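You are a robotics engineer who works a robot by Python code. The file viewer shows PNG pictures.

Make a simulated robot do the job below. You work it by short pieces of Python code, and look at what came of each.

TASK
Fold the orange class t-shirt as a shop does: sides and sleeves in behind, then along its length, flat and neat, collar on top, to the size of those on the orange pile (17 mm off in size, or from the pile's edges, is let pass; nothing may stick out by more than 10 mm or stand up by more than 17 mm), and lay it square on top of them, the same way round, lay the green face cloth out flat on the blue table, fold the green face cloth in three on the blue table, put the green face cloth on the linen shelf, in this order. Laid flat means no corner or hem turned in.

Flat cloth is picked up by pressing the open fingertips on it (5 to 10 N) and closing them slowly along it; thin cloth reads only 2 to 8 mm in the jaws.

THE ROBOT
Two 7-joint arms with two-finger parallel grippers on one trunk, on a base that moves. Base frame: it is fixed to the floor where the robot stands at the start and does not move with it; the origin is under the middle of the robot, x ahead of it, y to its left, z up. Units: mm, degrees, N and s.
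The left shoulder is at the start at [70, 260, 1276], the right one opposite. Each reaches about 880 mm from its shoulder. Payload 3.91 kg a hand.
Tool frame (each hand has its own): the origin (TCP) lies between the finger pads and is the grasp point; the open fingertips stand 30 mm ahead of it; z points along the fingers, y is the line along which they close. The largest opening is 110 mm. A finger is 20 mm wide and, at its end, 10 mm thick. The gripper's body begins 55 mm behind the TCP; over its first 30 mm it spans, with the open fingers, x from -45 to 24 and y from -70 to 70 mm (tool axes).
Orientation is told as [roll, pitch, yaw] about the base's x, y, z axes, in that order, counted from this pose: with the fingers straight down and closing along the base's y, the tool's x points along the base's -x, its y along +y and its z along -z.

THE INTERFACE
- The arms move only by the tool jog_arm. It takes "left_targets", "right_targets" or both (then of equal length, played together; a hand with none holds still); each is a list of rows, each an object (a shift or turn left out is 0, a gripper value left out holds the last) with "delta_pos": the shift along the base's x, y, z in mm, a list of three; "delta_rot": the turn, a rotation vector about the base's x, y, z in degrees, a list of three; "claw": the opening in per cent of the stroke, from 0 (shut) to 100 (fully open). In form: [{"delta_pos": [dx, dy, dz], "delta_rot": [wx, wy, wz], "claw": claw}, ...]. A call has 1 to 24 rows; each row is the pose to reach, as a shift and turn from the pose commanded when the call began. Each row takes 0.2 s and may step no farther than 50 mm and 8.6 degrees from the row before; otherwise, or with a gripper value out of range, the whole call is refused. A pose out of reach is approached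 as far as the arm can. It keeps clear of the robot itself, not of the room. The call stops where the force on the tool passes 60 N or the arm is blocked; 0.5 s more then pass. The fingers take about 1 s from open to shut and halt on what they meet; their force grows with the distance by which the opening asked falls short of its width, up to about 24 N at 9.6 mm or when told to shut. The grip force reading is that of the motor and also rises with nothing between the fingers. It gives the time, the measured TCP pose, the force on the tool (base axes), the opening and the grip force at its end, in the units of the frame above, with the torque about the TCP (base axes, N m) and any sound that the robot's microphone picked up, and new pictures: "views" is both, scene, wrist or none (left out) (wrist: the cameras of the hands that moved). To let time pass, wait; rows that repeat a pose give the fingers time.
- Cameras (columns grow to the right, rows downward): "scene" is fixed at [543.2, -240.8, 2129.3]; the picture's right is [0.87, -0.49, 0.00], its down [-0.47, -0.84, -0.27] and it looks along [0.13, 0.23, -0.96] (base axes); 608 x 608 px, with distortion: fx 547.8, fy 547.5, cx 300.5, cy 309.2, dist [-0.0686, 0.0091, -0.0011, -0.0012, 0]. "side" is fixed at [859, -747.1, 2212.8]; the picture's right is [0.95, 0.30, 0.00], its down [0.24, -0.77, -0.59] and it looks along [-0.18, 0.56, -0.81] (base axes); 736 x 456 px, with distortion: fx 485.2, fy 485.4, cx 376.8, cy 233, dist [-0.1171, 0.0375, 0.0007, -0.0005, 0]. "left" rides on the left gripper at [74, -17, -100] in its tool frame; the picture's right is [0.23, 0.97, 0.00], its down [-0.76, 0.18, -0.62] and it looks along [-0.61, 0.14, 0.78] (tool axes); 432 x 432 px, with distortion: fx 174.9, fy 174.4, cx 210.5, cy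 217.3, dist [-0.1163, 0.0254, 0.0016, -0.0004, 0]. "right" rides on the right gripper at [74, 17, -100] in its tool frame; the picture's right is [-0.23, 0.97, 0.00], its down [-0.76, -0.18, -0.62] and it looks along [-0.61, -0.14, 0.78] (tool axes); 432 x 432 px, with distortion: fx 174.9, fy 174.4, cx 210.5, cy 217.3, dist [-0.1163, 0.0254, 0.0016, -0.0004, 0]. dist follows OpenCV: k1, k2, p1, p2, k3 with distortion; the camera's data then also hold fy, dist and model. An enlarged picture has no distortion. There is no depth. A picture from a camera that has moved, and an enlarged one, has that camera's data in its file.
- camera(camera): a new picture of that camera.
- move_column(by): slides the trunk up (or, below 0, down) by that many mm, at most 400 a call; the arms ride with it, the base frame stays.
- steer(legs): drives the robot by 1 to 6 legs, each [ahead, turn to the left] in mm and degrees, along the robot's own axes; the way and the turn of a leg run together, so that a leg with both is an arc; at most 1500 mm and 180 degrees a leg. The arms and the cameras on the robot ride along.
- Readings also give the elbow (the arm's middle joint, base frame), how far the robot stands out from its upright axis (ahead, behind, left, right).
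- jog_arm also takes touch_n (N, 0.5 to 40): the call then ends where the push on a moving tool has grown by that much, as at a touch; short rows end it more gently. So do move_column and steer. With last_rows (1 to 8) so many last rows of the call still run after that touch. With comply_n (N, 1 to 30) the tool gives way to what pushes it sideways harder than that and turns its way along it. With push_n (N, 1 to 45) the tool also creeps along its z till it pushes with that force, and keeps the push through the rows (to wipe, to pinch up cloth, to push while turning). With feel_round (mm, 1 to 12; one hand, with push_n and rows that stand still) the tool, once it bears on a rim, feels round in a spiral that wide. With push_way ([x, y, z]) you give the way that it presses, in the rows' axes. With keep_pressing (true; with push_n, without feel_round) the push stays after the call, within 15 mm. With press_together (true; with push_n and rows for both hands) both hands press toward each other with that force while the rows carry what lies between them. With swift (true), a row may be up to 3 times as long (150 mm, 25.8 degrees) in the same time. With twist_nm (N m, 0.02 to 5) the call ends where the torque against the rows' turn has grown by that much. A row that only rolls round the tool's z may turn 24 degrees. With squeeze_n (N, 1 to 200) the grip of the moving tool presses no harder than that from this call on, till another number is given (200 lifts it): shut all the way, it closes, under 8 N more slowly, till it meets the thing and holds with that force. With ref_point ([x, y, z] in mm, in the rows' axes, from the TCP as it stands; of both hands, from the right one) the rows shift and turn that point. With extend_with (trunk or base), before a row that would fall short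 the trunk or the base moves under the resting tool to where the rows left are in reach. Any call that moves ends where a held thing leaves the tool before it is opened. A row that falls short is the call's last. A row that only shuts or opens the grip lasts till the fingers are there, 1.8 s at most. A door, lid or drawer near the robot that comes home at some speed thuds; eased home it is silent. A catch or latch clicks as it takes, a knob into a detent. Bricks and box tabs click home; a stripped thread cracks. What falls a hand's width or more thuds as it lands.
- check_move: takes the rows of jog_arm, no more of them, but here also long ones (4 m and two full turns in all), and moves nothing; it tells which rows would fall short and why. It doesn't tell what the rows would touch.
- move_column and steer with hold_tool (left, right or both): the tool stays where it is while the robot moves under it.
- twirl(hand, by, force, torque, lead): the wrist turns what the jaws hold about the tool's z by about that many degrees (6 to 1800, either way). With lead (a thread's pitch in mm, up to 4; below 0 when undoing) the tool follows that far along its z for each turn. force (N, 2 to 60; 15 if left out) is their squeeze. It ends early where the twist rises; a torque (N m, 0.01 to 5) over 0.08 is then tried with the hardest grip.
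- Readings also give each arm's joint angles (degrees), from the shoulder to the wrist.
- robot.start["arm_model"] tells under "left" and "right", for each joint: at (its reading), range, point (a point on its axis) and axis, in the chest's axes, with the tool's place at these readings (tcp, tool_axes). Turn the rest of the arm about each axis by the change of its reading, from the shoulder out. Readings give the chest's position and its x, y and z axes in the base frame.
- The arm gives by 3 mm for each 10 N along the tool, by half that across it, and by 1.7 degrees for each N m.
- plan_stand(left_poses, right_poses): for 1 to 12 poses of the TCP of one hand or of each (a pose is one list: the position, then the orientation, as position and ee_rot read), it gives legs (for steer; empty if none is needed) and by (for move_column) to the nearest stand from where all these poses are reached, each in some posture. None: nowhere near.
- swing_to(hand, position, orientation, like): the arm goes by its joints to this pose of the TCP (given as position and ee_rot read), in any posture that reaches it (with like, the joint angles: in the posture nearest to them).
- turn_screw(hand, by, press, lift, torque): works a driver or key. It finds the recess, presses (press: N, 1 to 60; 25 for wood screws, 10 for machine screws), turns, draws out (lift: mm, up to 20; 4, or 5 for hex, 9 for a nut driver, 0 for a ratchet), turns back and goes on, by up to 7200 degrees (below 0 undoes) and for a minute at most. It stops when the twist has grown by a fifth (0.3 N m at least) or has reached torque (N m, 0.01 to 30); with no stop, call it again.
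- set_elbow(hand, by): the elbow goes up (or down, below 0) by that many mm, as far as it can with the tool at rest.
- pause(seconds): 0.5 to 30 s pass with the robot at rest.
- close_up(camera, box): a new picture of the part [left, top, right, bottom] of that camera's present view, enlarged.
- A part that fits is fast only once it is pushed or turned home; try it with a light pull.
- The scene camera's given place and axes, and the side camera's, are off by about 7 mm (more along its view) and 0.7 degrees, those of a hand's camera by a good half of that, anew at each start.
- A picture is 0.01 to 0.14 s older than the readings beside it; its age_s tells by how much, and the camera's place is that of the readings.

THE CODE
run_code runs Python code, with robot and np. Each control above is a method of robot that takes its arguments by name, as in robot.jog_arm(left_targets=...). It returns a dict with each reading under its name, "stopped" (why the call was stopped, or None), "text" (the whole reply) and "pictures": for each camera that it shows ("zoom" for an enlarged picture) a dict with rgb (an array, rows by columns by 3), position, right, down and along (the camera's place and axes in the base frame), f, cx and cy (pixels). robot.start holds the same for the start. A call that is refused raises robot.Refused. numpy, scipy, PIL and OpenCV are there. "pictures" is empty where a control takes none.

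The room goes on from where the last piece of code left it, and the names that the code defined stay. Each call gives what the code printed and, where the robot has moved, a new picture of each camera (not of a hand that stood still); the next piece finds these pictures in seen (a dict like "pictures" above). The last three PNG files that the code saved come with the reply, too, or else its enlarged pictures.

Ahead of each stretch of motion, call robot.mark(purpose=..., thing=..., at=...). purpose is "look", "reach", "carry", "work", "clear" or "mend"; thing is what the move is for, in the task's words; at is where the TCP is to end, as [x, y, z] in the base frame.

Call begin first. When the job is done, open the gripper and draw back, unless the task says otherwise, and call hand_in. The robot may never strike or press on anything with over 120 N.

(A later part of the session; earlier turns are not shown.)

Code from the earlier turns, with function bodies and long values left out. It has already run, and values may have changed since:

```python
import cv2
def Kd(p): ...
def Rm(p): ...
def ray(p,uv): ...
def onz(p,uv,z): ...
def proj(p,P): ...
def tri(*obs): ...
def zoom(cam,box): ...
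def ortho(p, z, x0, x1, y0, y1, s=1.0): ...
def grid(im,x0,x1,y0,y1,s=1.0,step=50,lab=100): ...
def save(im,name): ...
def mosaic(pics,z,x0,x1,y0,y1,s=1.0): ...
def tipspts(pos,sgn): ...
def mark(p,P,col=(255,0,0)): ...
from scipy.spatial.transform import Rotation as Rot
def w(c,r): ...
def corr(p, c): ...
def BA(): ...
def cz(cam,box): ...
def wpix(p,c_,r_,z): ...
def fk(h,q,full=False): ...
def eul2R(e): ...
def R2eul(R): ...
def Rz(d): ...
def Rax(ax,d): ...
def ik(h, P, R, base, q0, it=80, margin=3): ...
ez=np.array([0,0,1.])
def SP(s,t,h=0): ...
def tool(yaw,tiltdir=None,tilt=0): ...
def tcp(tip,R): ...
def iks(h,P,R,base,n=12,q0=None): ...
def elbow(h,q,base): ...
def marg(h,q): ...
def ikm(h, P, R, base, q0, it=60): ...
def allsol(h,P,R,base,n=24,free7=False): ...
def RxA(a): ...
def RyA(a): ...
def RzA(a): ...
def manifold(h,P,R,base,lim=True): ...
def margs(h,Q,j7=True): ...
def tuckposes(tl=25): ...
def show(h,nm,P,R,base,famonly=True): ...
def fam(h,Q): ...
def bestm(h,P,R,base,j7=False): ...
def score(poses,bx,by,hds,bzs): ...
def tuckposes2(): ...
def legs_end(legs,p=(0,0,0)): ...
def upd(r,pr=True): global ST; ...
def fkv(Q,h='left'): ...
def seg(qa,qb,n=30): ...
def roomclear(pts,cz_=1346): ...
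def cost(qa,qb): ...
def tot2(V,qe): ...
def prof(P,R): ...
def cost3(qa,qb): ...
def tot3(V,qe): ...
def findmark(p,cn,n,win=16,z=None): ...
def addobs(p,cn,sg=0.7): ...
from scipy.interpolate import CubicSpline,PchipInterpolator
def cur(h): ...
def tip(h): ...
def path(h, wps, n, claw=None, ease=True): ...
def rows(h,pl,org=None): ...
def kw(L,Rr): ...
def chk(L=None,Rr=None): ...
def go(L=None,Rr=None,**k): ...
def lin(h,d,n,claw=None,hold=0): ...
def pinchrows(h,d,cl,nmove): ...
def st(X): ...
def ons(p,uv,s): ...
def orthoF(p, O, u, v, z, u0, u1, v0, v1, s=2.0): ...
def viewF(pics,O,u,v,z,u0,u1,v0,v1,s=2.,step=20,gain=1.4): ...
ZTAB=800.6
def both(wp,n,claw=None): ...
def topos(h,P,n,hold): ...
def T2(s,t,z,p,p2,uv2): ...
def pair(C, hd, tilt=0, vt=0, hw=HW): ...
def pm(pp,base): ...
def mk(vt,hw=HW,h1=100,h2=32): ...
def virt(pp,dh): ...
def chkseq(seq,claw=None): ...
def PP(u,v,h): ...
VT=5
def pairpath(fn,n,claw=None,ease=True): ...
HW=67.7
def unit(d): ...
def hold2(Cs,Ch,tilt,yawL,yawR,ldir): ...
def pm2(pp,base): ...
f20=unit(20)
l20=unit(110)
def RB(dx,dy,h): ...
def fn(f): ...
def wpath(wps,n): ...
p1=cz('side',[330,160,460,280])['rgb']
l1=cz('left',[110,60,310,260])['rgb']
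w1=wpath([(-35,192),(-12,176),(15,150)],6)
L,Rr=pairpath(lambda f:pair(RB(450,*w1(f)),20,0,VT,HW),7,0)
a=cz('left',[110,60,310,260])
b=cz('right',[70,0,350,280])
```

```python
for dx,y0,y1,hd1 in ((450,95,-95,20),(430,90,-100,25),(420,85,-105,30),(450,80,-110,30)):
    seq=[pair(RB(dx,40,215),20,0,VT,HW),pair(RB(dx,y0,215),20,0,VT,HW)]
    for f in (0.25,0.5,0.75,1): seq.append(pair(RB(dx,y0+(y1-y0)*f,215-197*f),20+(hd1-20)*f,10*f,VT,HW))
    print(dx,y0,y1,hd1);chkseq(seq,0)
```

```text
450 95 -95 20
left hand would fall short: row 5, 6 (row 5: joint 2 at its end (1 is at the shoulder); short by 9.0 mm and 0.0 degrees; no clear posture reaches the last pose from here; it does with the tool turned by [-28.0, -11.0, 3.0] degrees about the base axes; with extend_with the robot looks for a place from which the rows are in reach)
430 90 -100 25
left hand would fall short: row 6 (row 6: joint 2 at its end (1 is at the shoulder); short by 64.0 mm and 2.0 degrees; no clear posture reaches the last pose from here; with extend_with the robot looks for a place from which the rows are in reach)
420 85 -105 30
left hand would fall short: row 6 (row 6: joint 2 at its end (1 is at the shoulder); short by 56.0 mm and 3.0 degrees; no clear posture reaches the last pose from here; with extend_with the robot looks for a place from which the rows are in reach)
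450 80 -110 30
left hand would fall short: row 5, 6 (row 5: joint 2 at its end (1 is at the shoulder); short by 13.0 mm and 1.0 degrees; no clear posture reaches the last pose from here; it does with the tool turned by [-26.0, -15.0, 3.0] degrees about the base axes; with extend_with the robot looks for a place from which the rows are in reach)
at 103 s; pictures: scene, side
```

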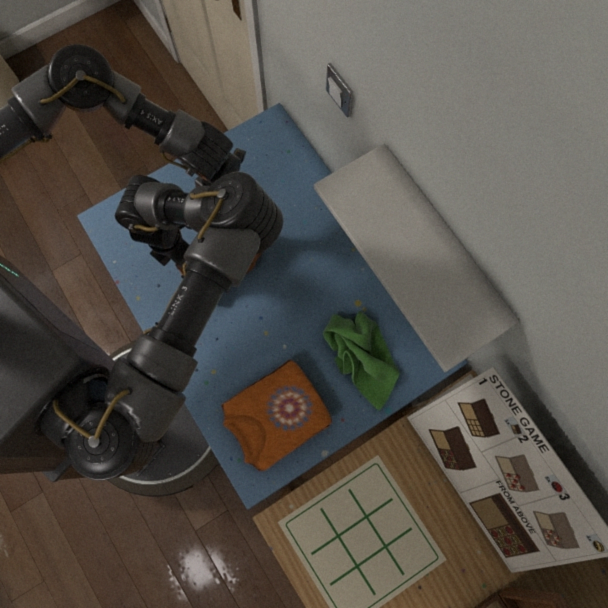

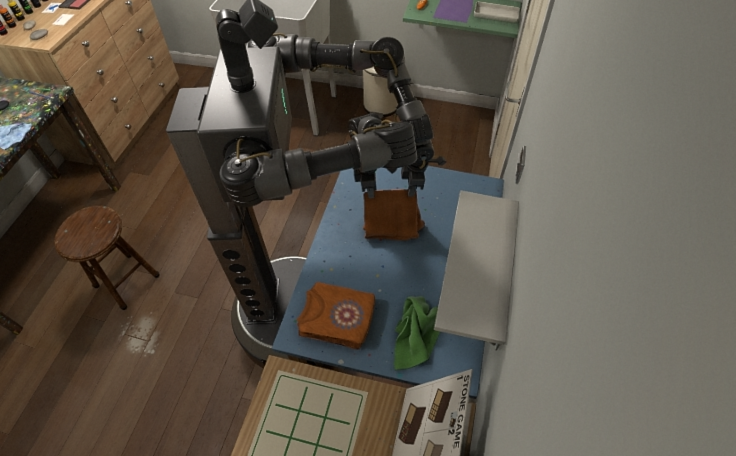

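```python
w1=wpath([(15,150),(45,195),(100,230)],6)
L,Rr=pairpath(lambda f:pair(RB(450,*w1(f)),20,0,VT,HW),7,0);chk(L,Rr);r=go(L,Rr)
w1=wpath([(100,230),(90,210),(60,182),(-15,108)],6)
L,Rr=pairpath(lambda f:pair(RB(450,*w1(f)),20,0,VT,HW),11,0);chk(L,Rr);r=go(L,Rr)
save(np.clip(cz('side',[330,160,460,280])['rgb']*1.5,0,255).astype(np.uint8),'p1.png')
a=cz('left',[90,60,330,300]);b=cz('right',[70,0,350,280])
save(np.clip(np.hstack([a['rgb'],b['rgb']])*1.4,0,255).astype(np.uint8),'p2.png')
```

```text
every row is in reach
left [619.4, 396.1, 1060.6] [0.4, -4.9, -160.1] F [0.5, -0.2, 0.1] open 6.4 g 20.0 q [106.0, 8.3, -122.8, 93.0, -59.1, 19.3, -6.2]
right [486.9, 348.7, 1060.3] [0.0, 5.1, -159.9] F [0.5, 0.3, -0.6] open 7.8 g 8.1 q [103.7, -18.9, -108.8, 99.8, -67.4, 4.4, 28.3]
t 104.5 base [165.1, 124.9, 20.0] chest [164.7, 124.2, 1345.3]
every row is in reach
left [659.5, 287.3, 938.1] [-0.5, -5.1, -160.0] F [-0.3, 0.1, 0.5] open 6.4 g 20.6 q [88.5, -11.5, -125.2, 65.5, -58.5, 17.2, -9.5]
right [526.2, 239.2, 938.1] [-0.1, 5.1, -159.9] F [0.3, 0.0, 0.3] open 7.8 g 8.3 q [89.5, -5.9, -122.9, 109.4, -60.8, -15.6, 22.9]
t 107.3 base [165.1, 124.9, 20.0] chest [164.5, 124.1, 1347.4]
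at 107 s; pictures: scene, right, left, side, p1.png, p2.png
```

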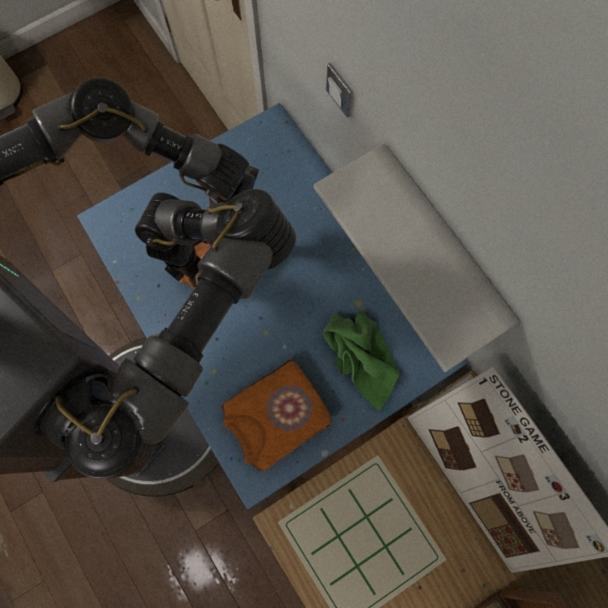

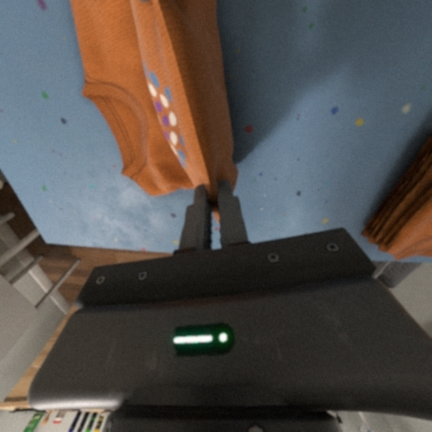

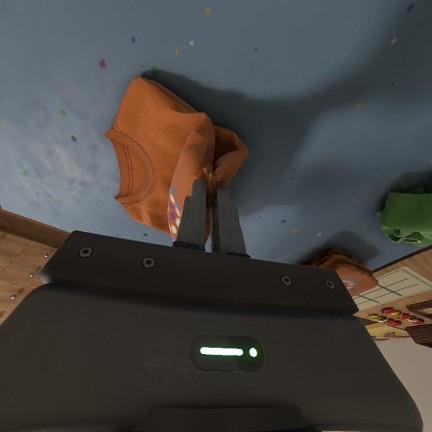

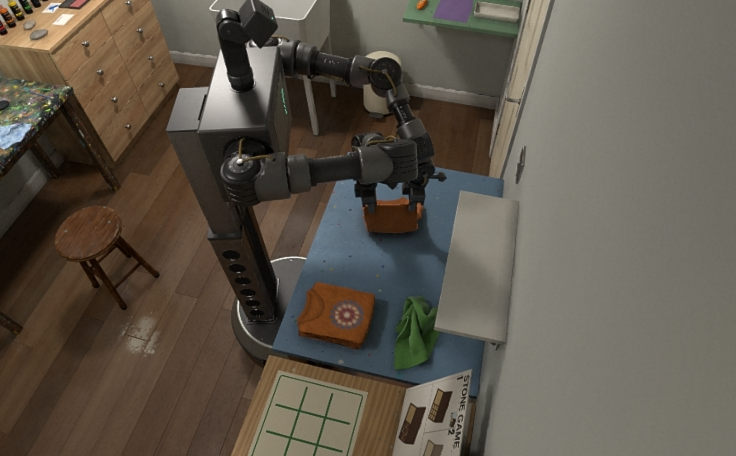

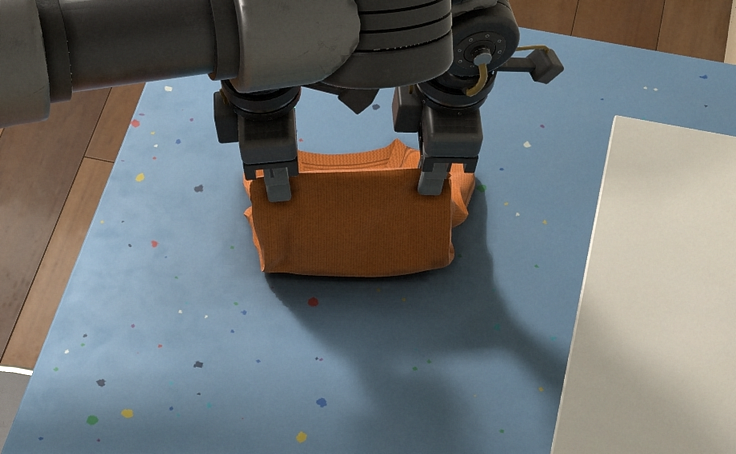

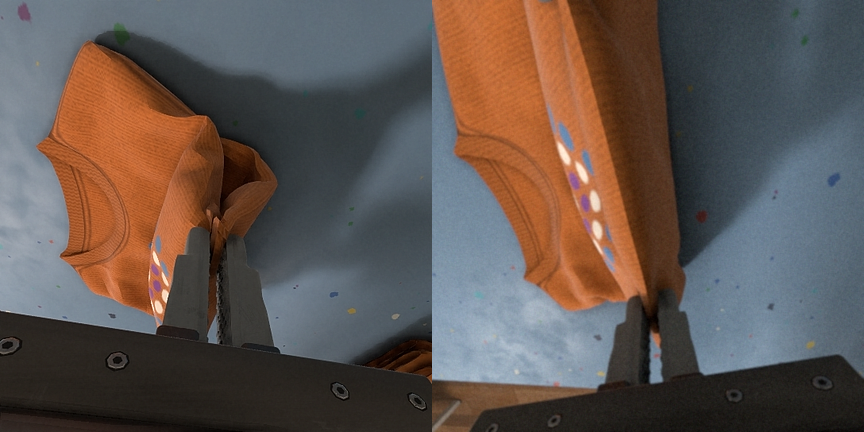

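```python
r=upd(robot.steer(legs=[[0,-12]],hold_tool='both'))
w1=wpath([(-15,108),(-60,62),(-100,20)],6)
L,Rr=pairpath(lambda f:pair(RB(450,*w1(f)),20,4*f,VT,HW),9,0);rr=chk(L,Rr)
if 'every row' in rr['text']: r=go(L,Rr)
save(np.clip(cz('side',[330,160,460,280])['rgb']*1.5,0,255).astype(np.uint8),'p1.png')
a=cz('left',[40,40,340,340]);b=cz('right',[0,0,320,320])
save(np.clip(np.hstack([a['rgb'],b['rgb']])*1.4,0,255).astype(np.uint8),'p2.png')
```

```text
left [658.4, 289.1, 938.3] [-0.1, -5.1, -160.3] F [-0.1, -0.3, 0.4] open 6.4 g 19.5 q [89.5, 6.8, -121.9, 83.9, -58.4, 7.9, -0.6]
right [526.2, 240.8, 938.5] [0.0, 5.1, -160.0] F [0.5, -0.4, -0.4] open 7.8 g 8.0 q [89.6, -16.5, -121.4, 98.5, -60.1, -9.8, 12.3]
t 110.1 base [161.7, 122.7, 8.4] chest [164.5, 124.3, 1345.3]
every row is in reach
left [688.1, 206.2, 851.1] [-3.8, -4.9, -159.6] F [-0.1, 0.2, 0.6] open 6.4 g 20.2 q [74.7, -14.0, -124.4, 45.0, -62.5, 13.7, -12.8]
right [555.9, 158.3, 850.1] [-3.6, 5.0, -160.1] F [0.5, 0.3, 0.5] open 7.8 g 8.0 q [78.4, -1.3, -127.4, 98.2, -50.3, -21.3, -4.9]
t 112.5 base [161.7, 122.7, 8.4] chest [164.4, 124.4, 1345.4]
at 113 s; pictures: scene, right, left, side, p1.png, p2.png
```

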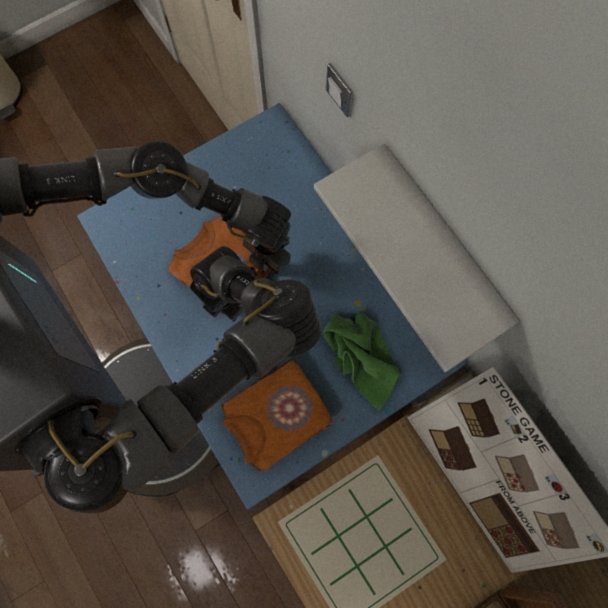

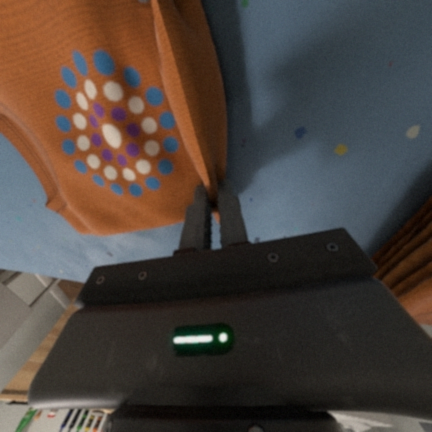

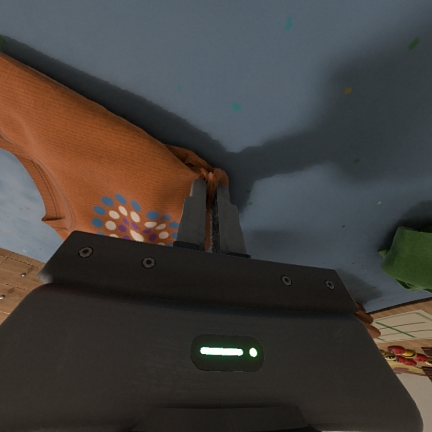

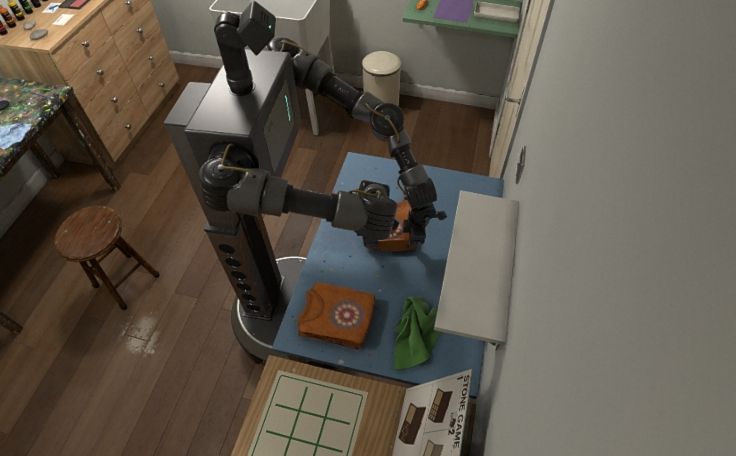

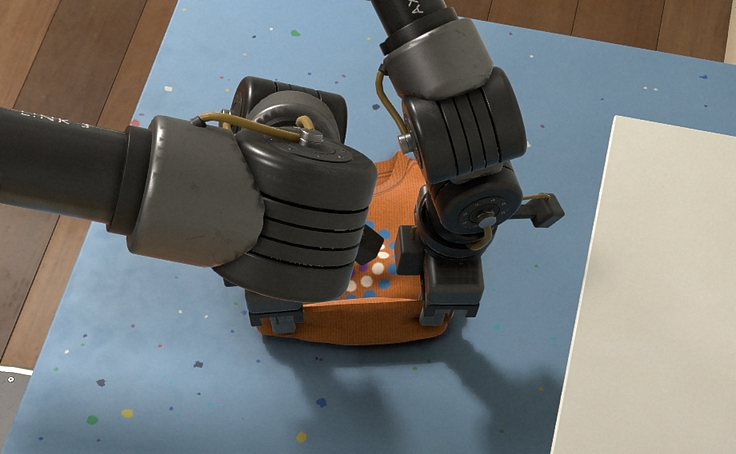

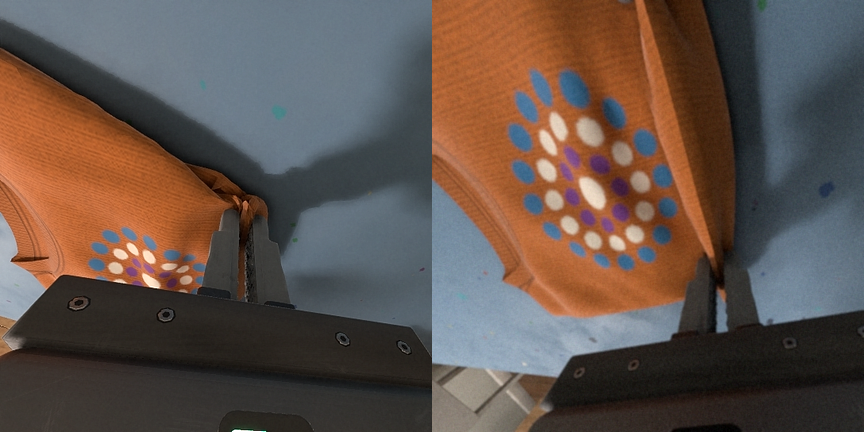

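```python
L,Rr=pairpath(lambda f:pair(RB(450,-100-12*f,20+6*f),20,4,VT,HW),3,None,ease=False)
for X in (L,Rr):
    for i,c_ in enumerate((14,22,30)):X[i]=(X[i][0],X[i][1],c_)
rr=chk(L,Rr);r=go(L,Rr)
up=pair(RB(450,-115,85),20,2,VT,HW+3)
L=path('left',[up['left'],(np.array([660,440,985.]),tool(285))],14,claw=[30]*3+[37]*11)
Rr=path('right',[up['right'],(np.array([600,60,985.]),tool(280))],14,claw=[30]*3+[37]*11)
rr=chk(L,Rr);r=go(L,Rr)
PK=RB(450,0,0);PK[2]=0
im=viewF([cz('scene',[150,190,320,360])],PK,l20,f20,815,-170,170,-170,170,s=2.5)
save(im,'p1.png');save(np.clip(cz('side',[330,160,460,280])['rgb']*1.5,0,255).astype(np.uint8),'p2.png')
save(np.clip(cv2.resize(cz('left',[60,40,340,320])['rgb'],(700,700))*1.3,0,255).astype(np.uint8),'p3.png')
```

```text
every row is in reach
left [693.2, 194.2, 855.5] [-4.1, -5.3, -159.5] F [-0.1, -0.2, 0.5] open 32.5 g 0.1 q [74.4, -17.2, -126.0, 39.6, -63.3, 17.1, -14.1]
right [560.8, 146.7, 857.2] [-4.4, 5.1, -160.7] F [0.4, 0.0, 0.2] open 32.8 g 0.0 q [79.4, 1.1, -127.1, 100.5, -49.8, -21.7, -5.2]
t 118.1 base [161.7, 122.7, 8.4] chest [164.6, 123.4, 1345.4]
every row is in reach
left [660.1, 439.9, 985.3] [-0.1, 0.3, -75.2] F [0.3, -0.6, 0.1] open 40.6 g 0.0 q [89.5, 29.7, -109.4, 92.8, -70.7, -1.4, 69.5]
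right [600.5, 59.5, 984.2] [0.0, 0.0, -79.9] F [-0.4, -0.2, -0.1] open 40.9 g 0.1 q [99.7, 11.9, -127.2, 116.2, -54.2, -5.9, -82.5]
t 121.4 base [161.7, 122.7, 8.4] chest [164.8, 123.6, 1345.0]
at 121 s; pictures: scene, right, left, side, p1.png, p2.png, p3.png
```

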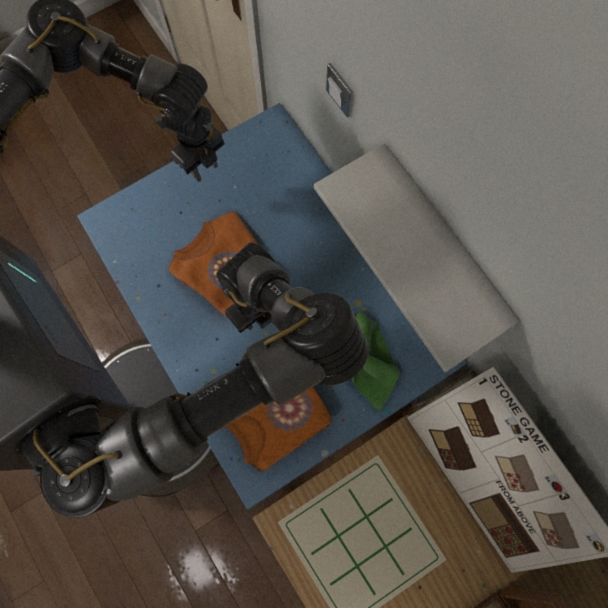

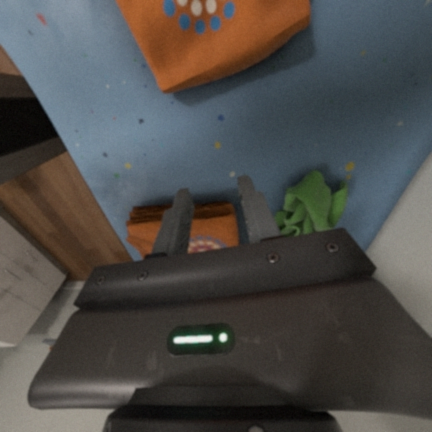

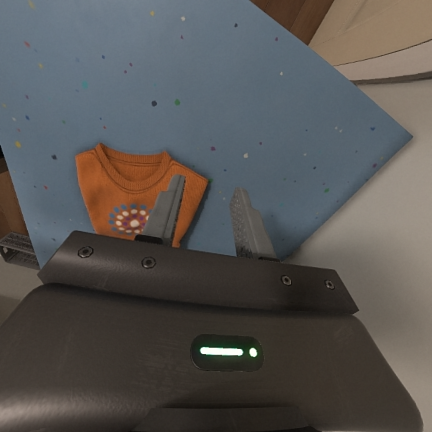

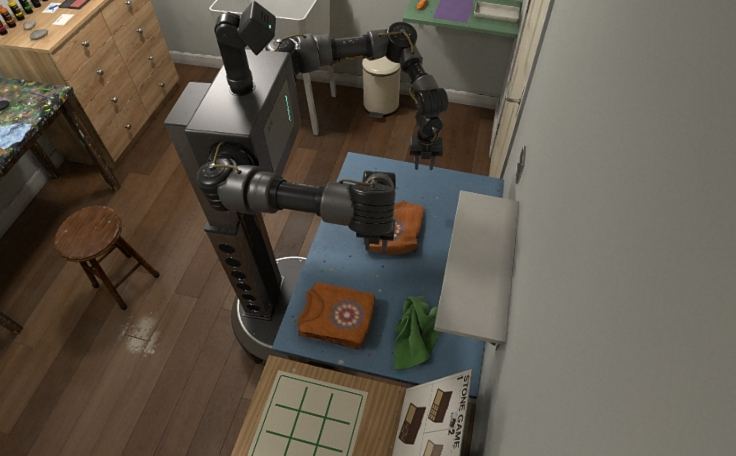

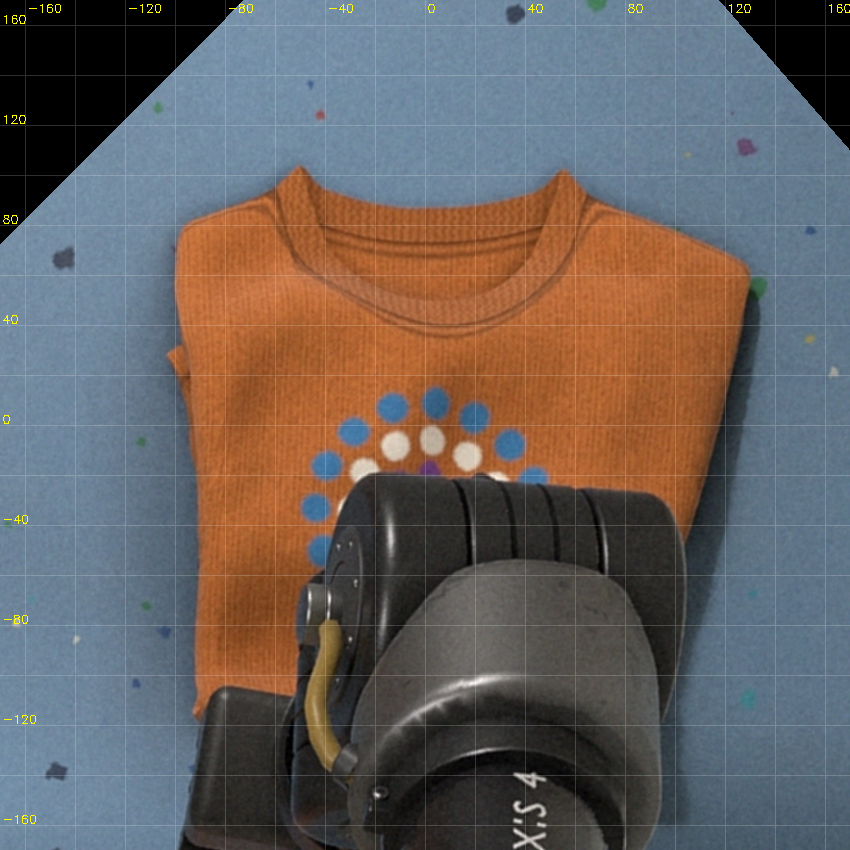

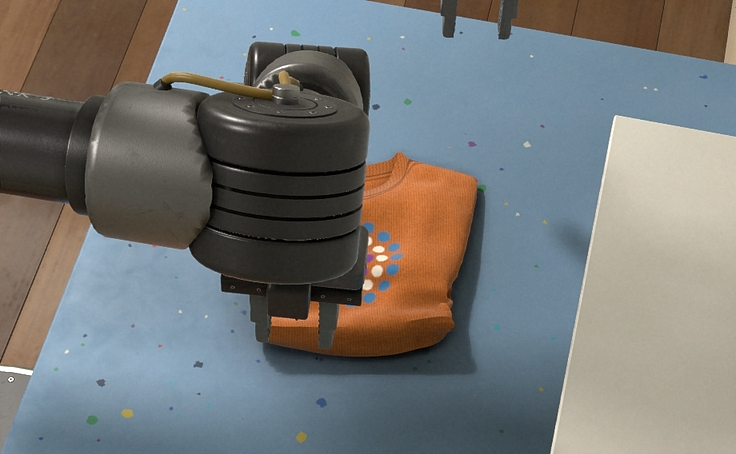

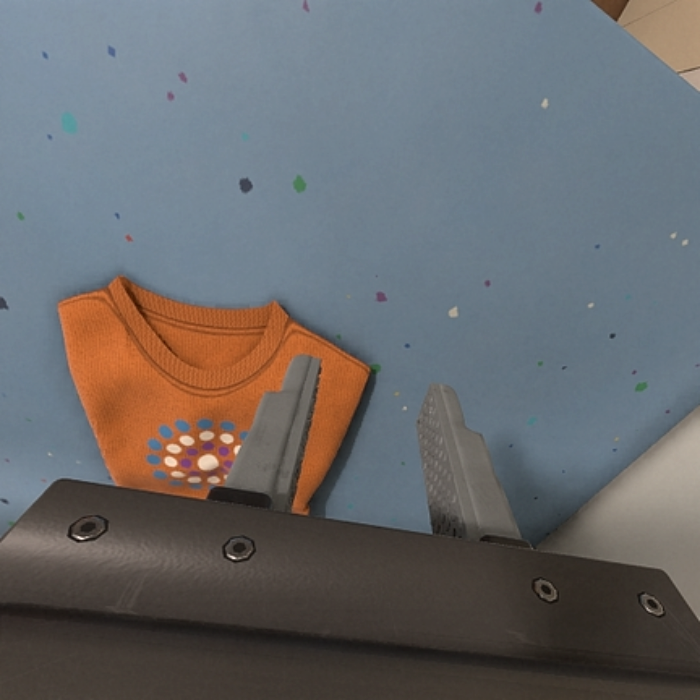

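```python
def UV(u,v,h=0): return PK+u*l20+v*f20+ez*(ZTAB+h)
def uvh(X): X=np.array(X)-PK;return np.array([X@l20,X@f20,X[2]-ZTAB])
Lz=cz('left',[140,130,230,220]);Sz=cz('scene',[195,195,265,265])
save(np.hstack([viewF([Sz],PK,l20,f20,807,20,120,30,150,s=6,step=10),viewF([Lz],PK,l20,f20,807,20,120,30,150,s=6,step=10)]),'p1.png')
r=upd(robot.steer(legs=[[0,14]]))
RS=tool(104)
Rr=path('right',[(tcp(UV(20,80,120),tool(200)),tool(200)),(tcp(UV(72,95.5,55),RS),RS),(tcp(UV(72,95.5,24),RS),RS)],24,claw=[30]*24)
chk(None,Rr)
```

```text
left [568.2, 551.4, 985.1] [-0.2, 0.3, -61.0] F [0.3, 0.2, 0.1] open 40.6 g 0.1 q [89.4, 29.7, -109.4, 92.7, -70.7, -1.3, 69.3]
right [603.0, 167.8, 984.6] [0.0, -0.2, -65.6] F [0.7, -0.2, 0.3] open 40.9 g 0.1 q [99.8, 11.7, -127.1, 116.2, -54.4, -5.8, -82.4]
t 122.8 base [166.4, 123.3, 22.6] chest [165.6, 122.9, 1345.0]
right hand would fall short: row 22, 23, 24 (row 22: joint 2, 3, 7 at its end (1 is at the shoulder); short by 4.0 mm and 91.0 degrees; another posture of the arm reaches the last pose; with extend_with the robot looks for a place from which the rows are in reach)
at 123 s; pictures: scene, right, left, side, p1.png
```

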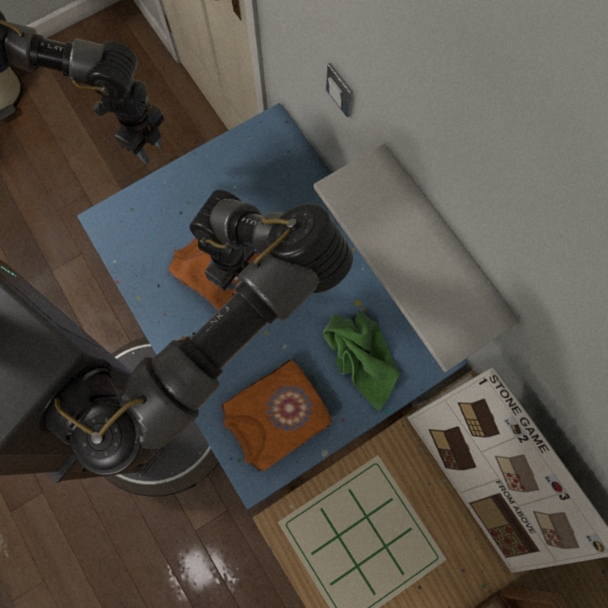

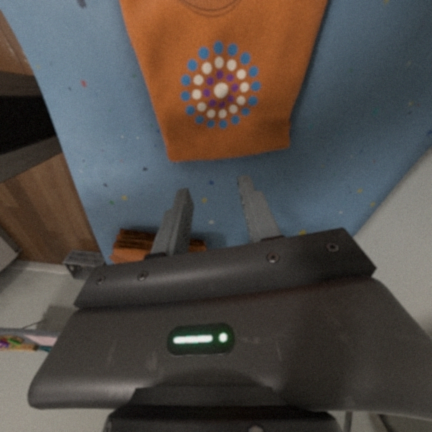

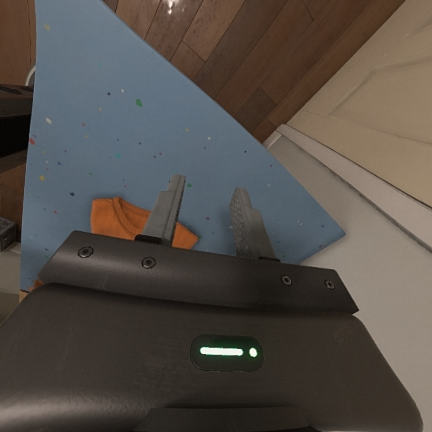

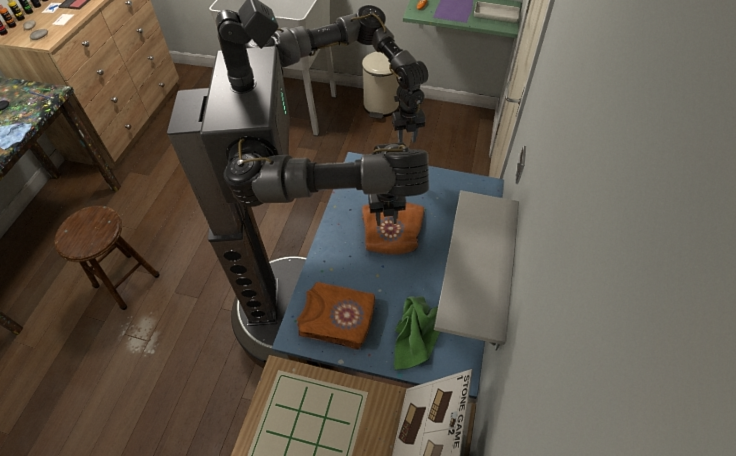

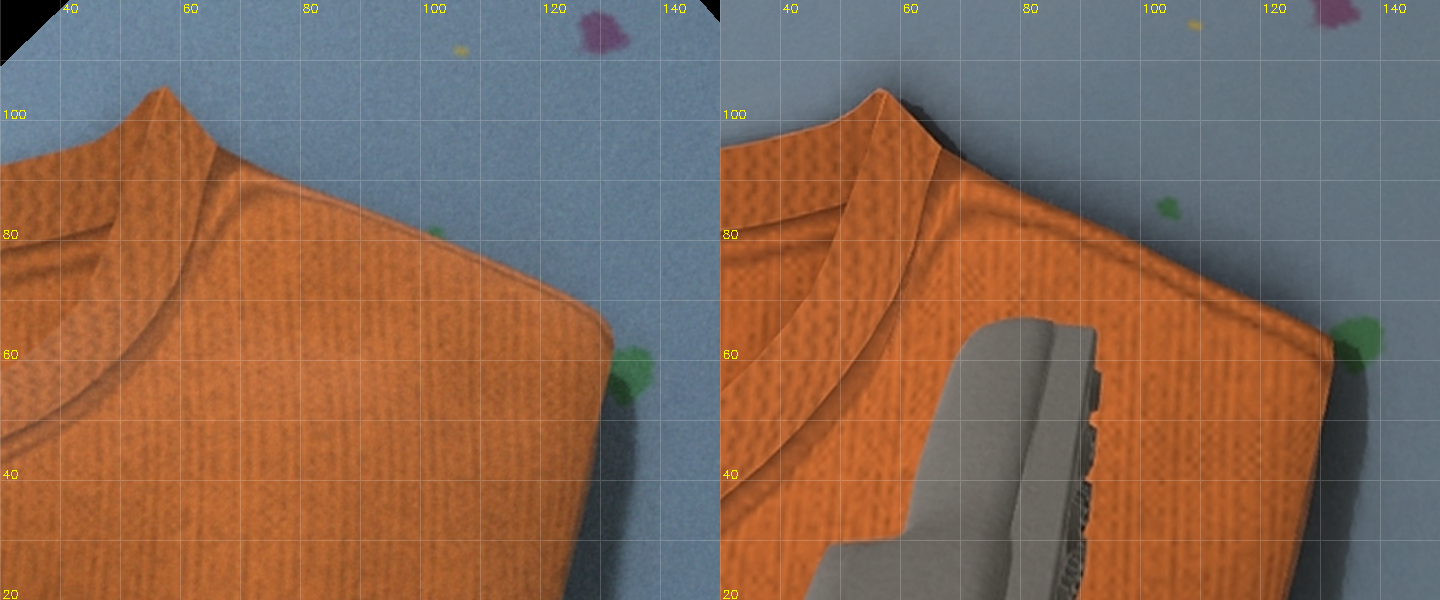

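```python
def rows(h,pl,org=None):
    P0,R0_=cur(h) if org is None else org;out=[];prev=np.zeros(3)
    for P,R,c in pl:
        v=np.degrees(Rot.from_matrix(R@R0_.T).as_rotvec());n_=np.linalg.norm(v)
        if n_>90:
            v2=v*(1-360/n_)
            if np.linalg.norm(v2-prev)<np.linalg.norm(v-prev):v=v2
        prev=v
        d={'delta_pos':[round(float(x),2) for x in P-P0],'delta_rot':[round(float(x),2) for x in v]}
        if c is not None:d['claw']=float(np.clip(c,0,100))
        out.append(d)
    return out
RS=tool(110);Ph=tcp(UV(75,95.5,22),RS)
P0_,_=cur('right');wq=wpath([P0_,tcp(UV(40,90,110),RS),tcp(UV(75,95.5,55),RS),Ph],4)
n=24;v=np.minimum(1,np.minimum(np.arange(n)+1,n-np.arange(n))/2.0);tt=np.cumsum(v)/v.sum()
Rr=[(wq(f),tool(294.4-184.4*f),30) for f in tt]
rr=chk(None,Rr)
if 'every row' in rr['text']:
    robot.mark(purpose='mend',thing='orange class t-shirt, far shoulder',at=Ph.tolist())
    r=go(None,Rr);print(uvh(tip('right')))
    b=cz('right',[150,120,270,240]);save(np.clip(cv2.resize(mark(b,[UV(75,95.5,6),UV(65,112,6),UV(85,112,6),UV(65,79,6),UV(85,79,6)]),(700,700))*1.3,0,255).astype(np.uint8),'p1.png')
```

```text
every row is in reach
left [567.1, 552.7, 984.9] [-0.2, 0.2, -61.0] F [-0.1, 0.3, 0.5] open 40.6 g 0.0 q [89.5, 29.8, -109.3, 92.8, -70.7, -1.3, 69.3]
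right [651.0, 382.0, 852.7] [-0.1, -0.1, 109.9] F [0.2, 0.2, 0.0] open 32.8 g 0.0 q [67.7, -23.4, -108.5, 20.3, -67.6, 1.2, 49.9]
t 128.5 base [166.4, 123.3, 22.6] chest [164.2, 124.5, 1344.1]
[76.  95.2 22.1]
at 128 s; pictures: scene, right, side, p1.png
```

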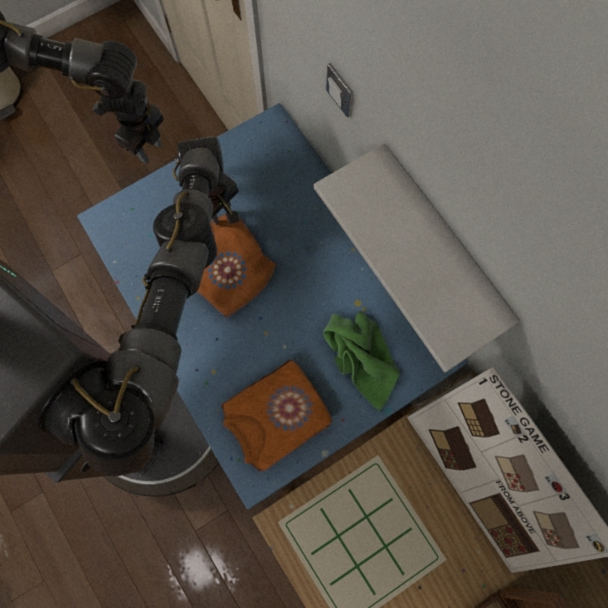

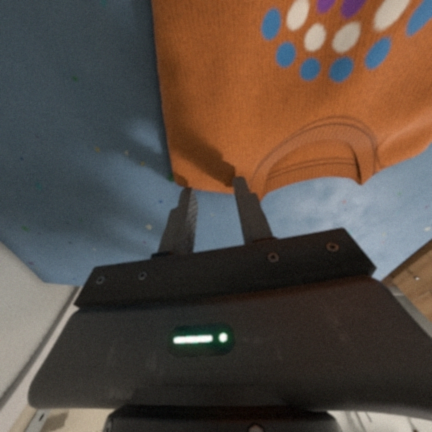

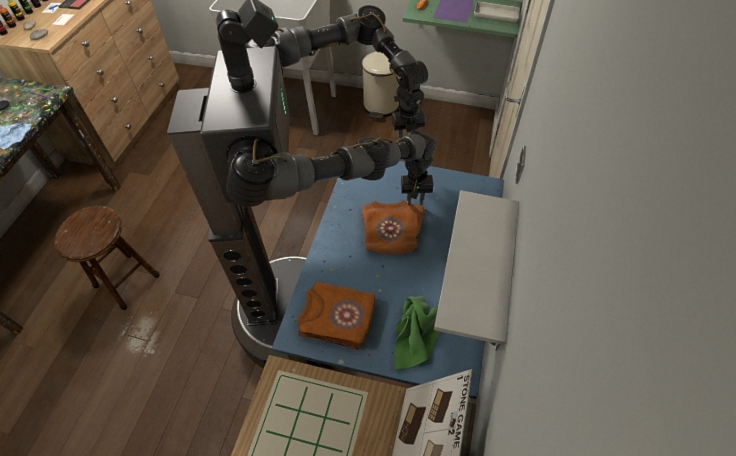

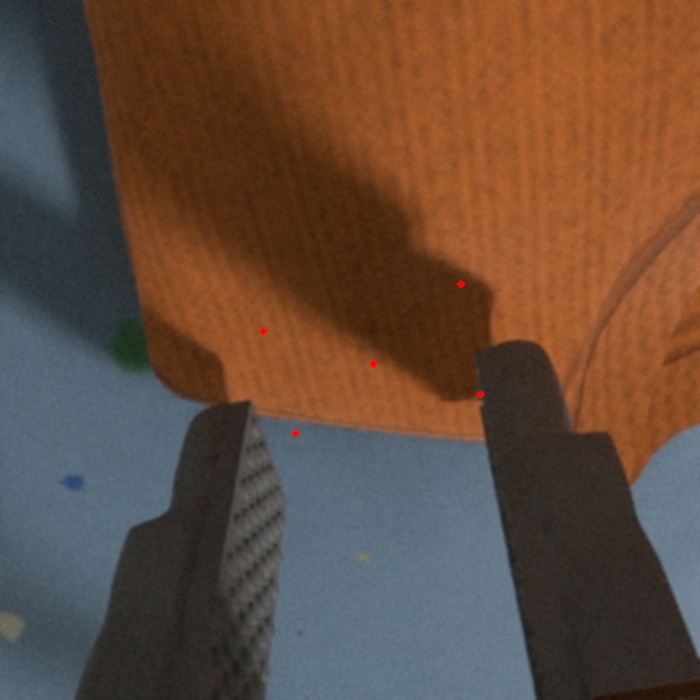

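```python
rr=chk(None,topos('right',tcp(UV(75.5,95.5,-4),RS),4,0))
for bz in (1344,1290,1240): print(bz,bestm('right',tcp(UV(75.5,95.5,0),RS),RS,(164.2,124.5,22.6,bz)))
```

```text
right hand would fall short: row 3, 4 (row 3: joint 2 at its end (1 is at the shoulder); short by 7.0 mm and 0.0 degrees; the last pose is in reach with the trunk moved by -50.0 mm; with extend_with the robot looks for a place from which the rows are in reach)
1344 (np.float64(5.073997290663296), array([ 53.5, -17.9, -45. ,  21. , -57.6, -58.7,   7.5]))
1290 (np.float64(6.403341676822489), array([ 57.8, -16.6, -47.5,  27.9, -75.8, -57.5,  26.6]))
1240 (np.float64(8.29051583875326), array([  77.7,  -14.7, -101.9,   45.5,  -75.5,   -2.5,   63.8]))
at 128 s; pictures: scene, side
```

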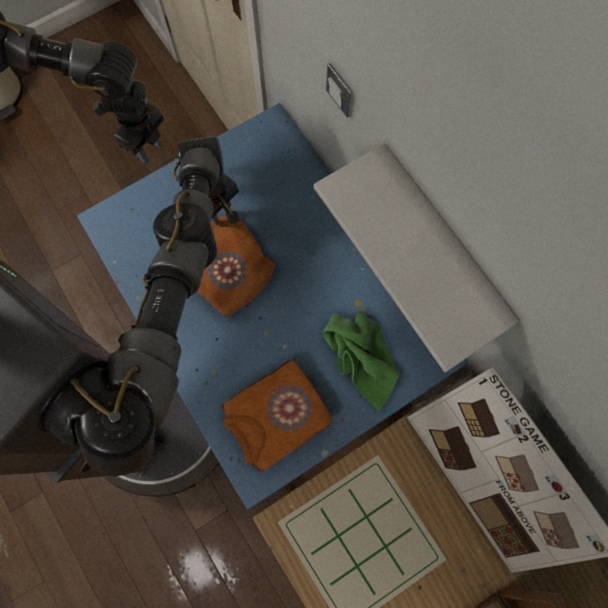

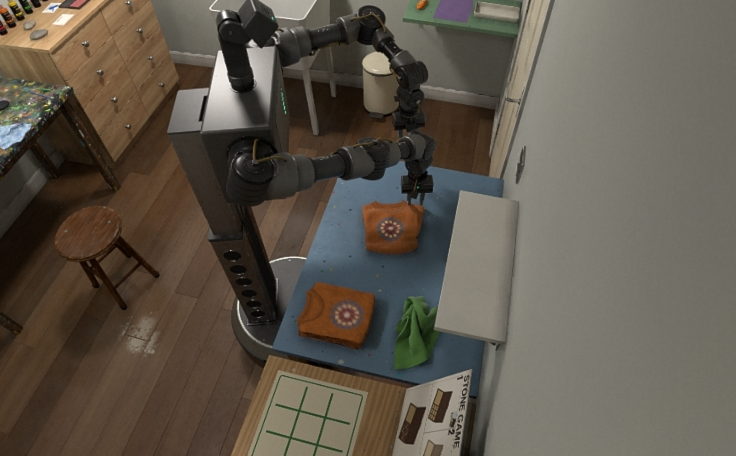

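```python
r=upd(robot.move_column(by=-80,hold_tool='right'))
rr=chk(None,topos('right',tcp(UV(76,95.5,-4),RS),4,0))
if 'every row' in rr['text']:
    r=go(None,topos('right',tcp(UV(76,95.5,9),RS),2,4),push_n=6);print(uvh(tip('right')))
    b=cz('right',[150,120,270,240]);save(np.clip(cv2.resize(b['rgb'],(700,700))*1.3,0,255).astype(np.uint8),'p1.png')
```

```text
left [567.2, 552.6, 984.9] [-0.2, 0.2, -61.0] F [-0.1, 0.2, 0.5] open 40.6 g 0.1 q [89.5, 29.8, -109.3, 92.8, -70.7, -1.3, 69.3]
right [651.2, 381.9, 852.8] [-0.1, -0.1, 110.0] F [0.3, 0.1, -0.1] open 32.8 g 0.1 q [67.7, -23.3, -108.5, 20.4, -67.6, 1.1, 49.8]
t 128.9 base [166.4, 123.3, 22.6] chest [164.3, 124.4, 1344.1]
right hand would fall short: row 3, 4 (row 3: joint 2 at its end (1 is at the shoulder); short by 7.0 mm and 0.0 degrees; the last pose is in reach with the trunk moved by -50.0 mm; with extend_with the robot looks for a place from which the rows are in reach)
at 129 s; pictures: scene, side
```

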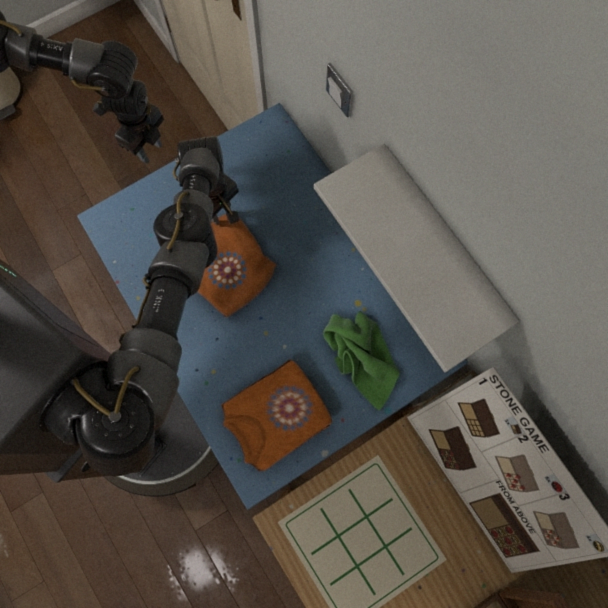

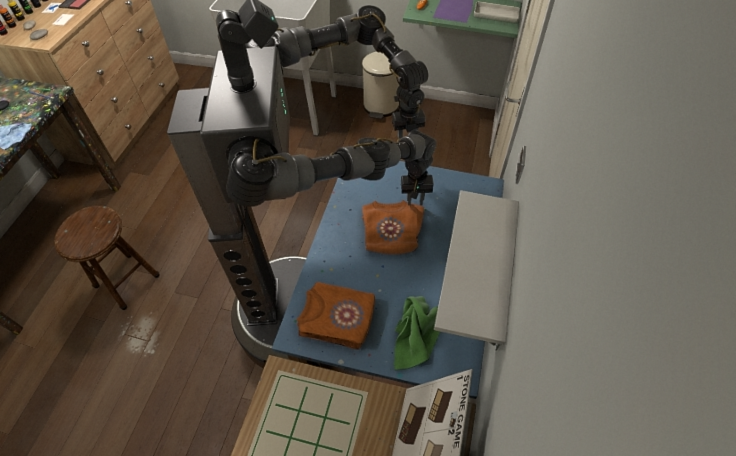

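```python
print(r['text'])
```

```text
time: 128.9
left_position: [567.2, 552.6, 984.9]
left_ee_rot: [-0.2, 0.2, -61.0]
left_force: [-0.1, 0.2, 0.5]
left_wrist_torque: [-0.03, 0.0, -0.01]
left_opening: 40.6
left_grasp_force: 0.1
left_joint angles: [89.5, 29.8, -109.3, 92.8, -70.7, -1.3, 69.3]
left_elbow: [384.0, 672.0, 1331.0]
right_position: [651.2, 381.9, 852.8]
right_ee_rot: [-0.1, -0.1, 110.0]
right_force: [0.3, 0.1, -0.1]
right_wrist_torque: [-0.01, 0.04, 0.0]
right_opening: 32.8
right_grasp_force: 0.1
right_joint angles: [67.7, -23.3, -108.5, 20.4, -67.6, 1.1, 49.8]
right_elbow: [544.0, 191.0, 1208.0]
right hand out of reach, approached as far as the arm can: row 1
trunk travel left (down, up): [-855.0, 85.0]
robot x, y, heading: [166.4, 123.3, 22.6]
stands out: [600.0, 280.0, 500.0, 340.0]
chest position: [164.3, 124.4, 1344.1]
chest axes: [[0.9238, 0.3828, -0.0001], [-0.3828, 0.9238, -0.0003], [0.0, 0.0003, 1.0]]
at 129 s; pictures: none, as the robot has not moved
```

```python
r=upd(robot.move_column(by=-17));print(uvh(tip('right')))
rr=chk(None,topos('right',tcp(UV(76,95.5,-1),RS),3,0))
if 'every row' in rr['text']:
    r=go(None,topos('right',tcp(UV(76,95.5,4),RS),1,4),push_n=6);print(uvh(tip('right')));print(r['text'])
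    b=cz('right',[150,120,270,240]);save(np.clip(cv2.resize(b['rgb'],(700,700))*1.3,0,255).astype(np.uint8),'p1.png')
```

```text
left [567.1, 552.6, 968.5] [-0.2, 0.2, -61.0] F [0.0, 0.1, 0.2] open 40.6 g 0.1 q [89.3, 29.8, -109.2, 92.6, -70.8, -1.4, 69.1]
right [650.2, 381.9, 836.5] [-0.1, -0.1, 110.0] F [0.3, 0.2, 0.4] open 32.8 g 0.0 q [68.3, -23.2, -112.1, 22.4, -66.5, 3.9, 52.9]
t 129.9 base [166.4, 123.3, 22.6] chest [164.0, 123.8, 1328.5]
[76.2 94.4  5.9]
every row is in reach
left [566.8, 552.5, 968.2] [-0.2, 0.2, -61.0] F [-0.3, 0.1, 0.5] open 40.6 g 0.0 q [89.3, 29.8, -109.2, 92.6, -70.8, -1.4, 69.1]
right [651.6, 382.2, 832.8] [-0.1, 0.1, 110.0] F [-0.1, -1.1, 6.3] open 32.8 g 0.1 q [71.0, -23.4, -126.6, 28.6, -60.0, 15.0, 64.3]
t 131.1 base [166.4, 123.3, 22.6] chest [163.8, 123.8, 1328.2]
[75.9 95.8  2.2]
time: 131.1
left_position: [566.8, 552.5, 968.2]
left_ee_rot: [-0.2, 0.2, -61.0]
left_force: [-0.3, 0.1, 0.5]
left_mean force: [-0.16, -0.02, 0.42]
left_wrist_torque: [-0.01, -0.03, -0.01]
left_opening: 40.6
left_grasp_force: 0.0
left_joint angles: [89.3, 29.8, -109.2, 92.6, -70.8, -1.4, 69.1]
left_elbow: [384.0, 672.0, 1314.0]
right_position: [651.6, 382.2, 832.8]
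right_ee_rot: [-0.1, 0.1, 110.0]
right_force: [-0.1, -1.1, 6.3]
right_mean force: [-0.21, -0.49, 5.63]
right_wrist_torque: [-0.08, 0.01, -0.01]
right_opening: 32.8
right_grasp_force: 0.1
right_joint angles: [71.0, -23.4, -126.6, 28.6, -60.0, 15.0, 64.3]
right_elbow: [552.0, 190.0, 1201.0]
right joints allow a turn about the tool's z of: [110.0, -250.0]
trunk travel left (down, up): [-838.0, 102.0]
robot x, y, heading: [166.4, 123.3, 22.6]
stands out: [610.0, 280.0, 500.0, 340.0]
chest position: [163.8, 123.8, 1328.2]
chest axes: [[0.9239, 0.3827, 0.0005], [-0.3827, 0.9239, -0.0001], [-0.0005, -0.0001, 1.0]]
at 131 s; pictures: scene, right, left, side, p1.png
```

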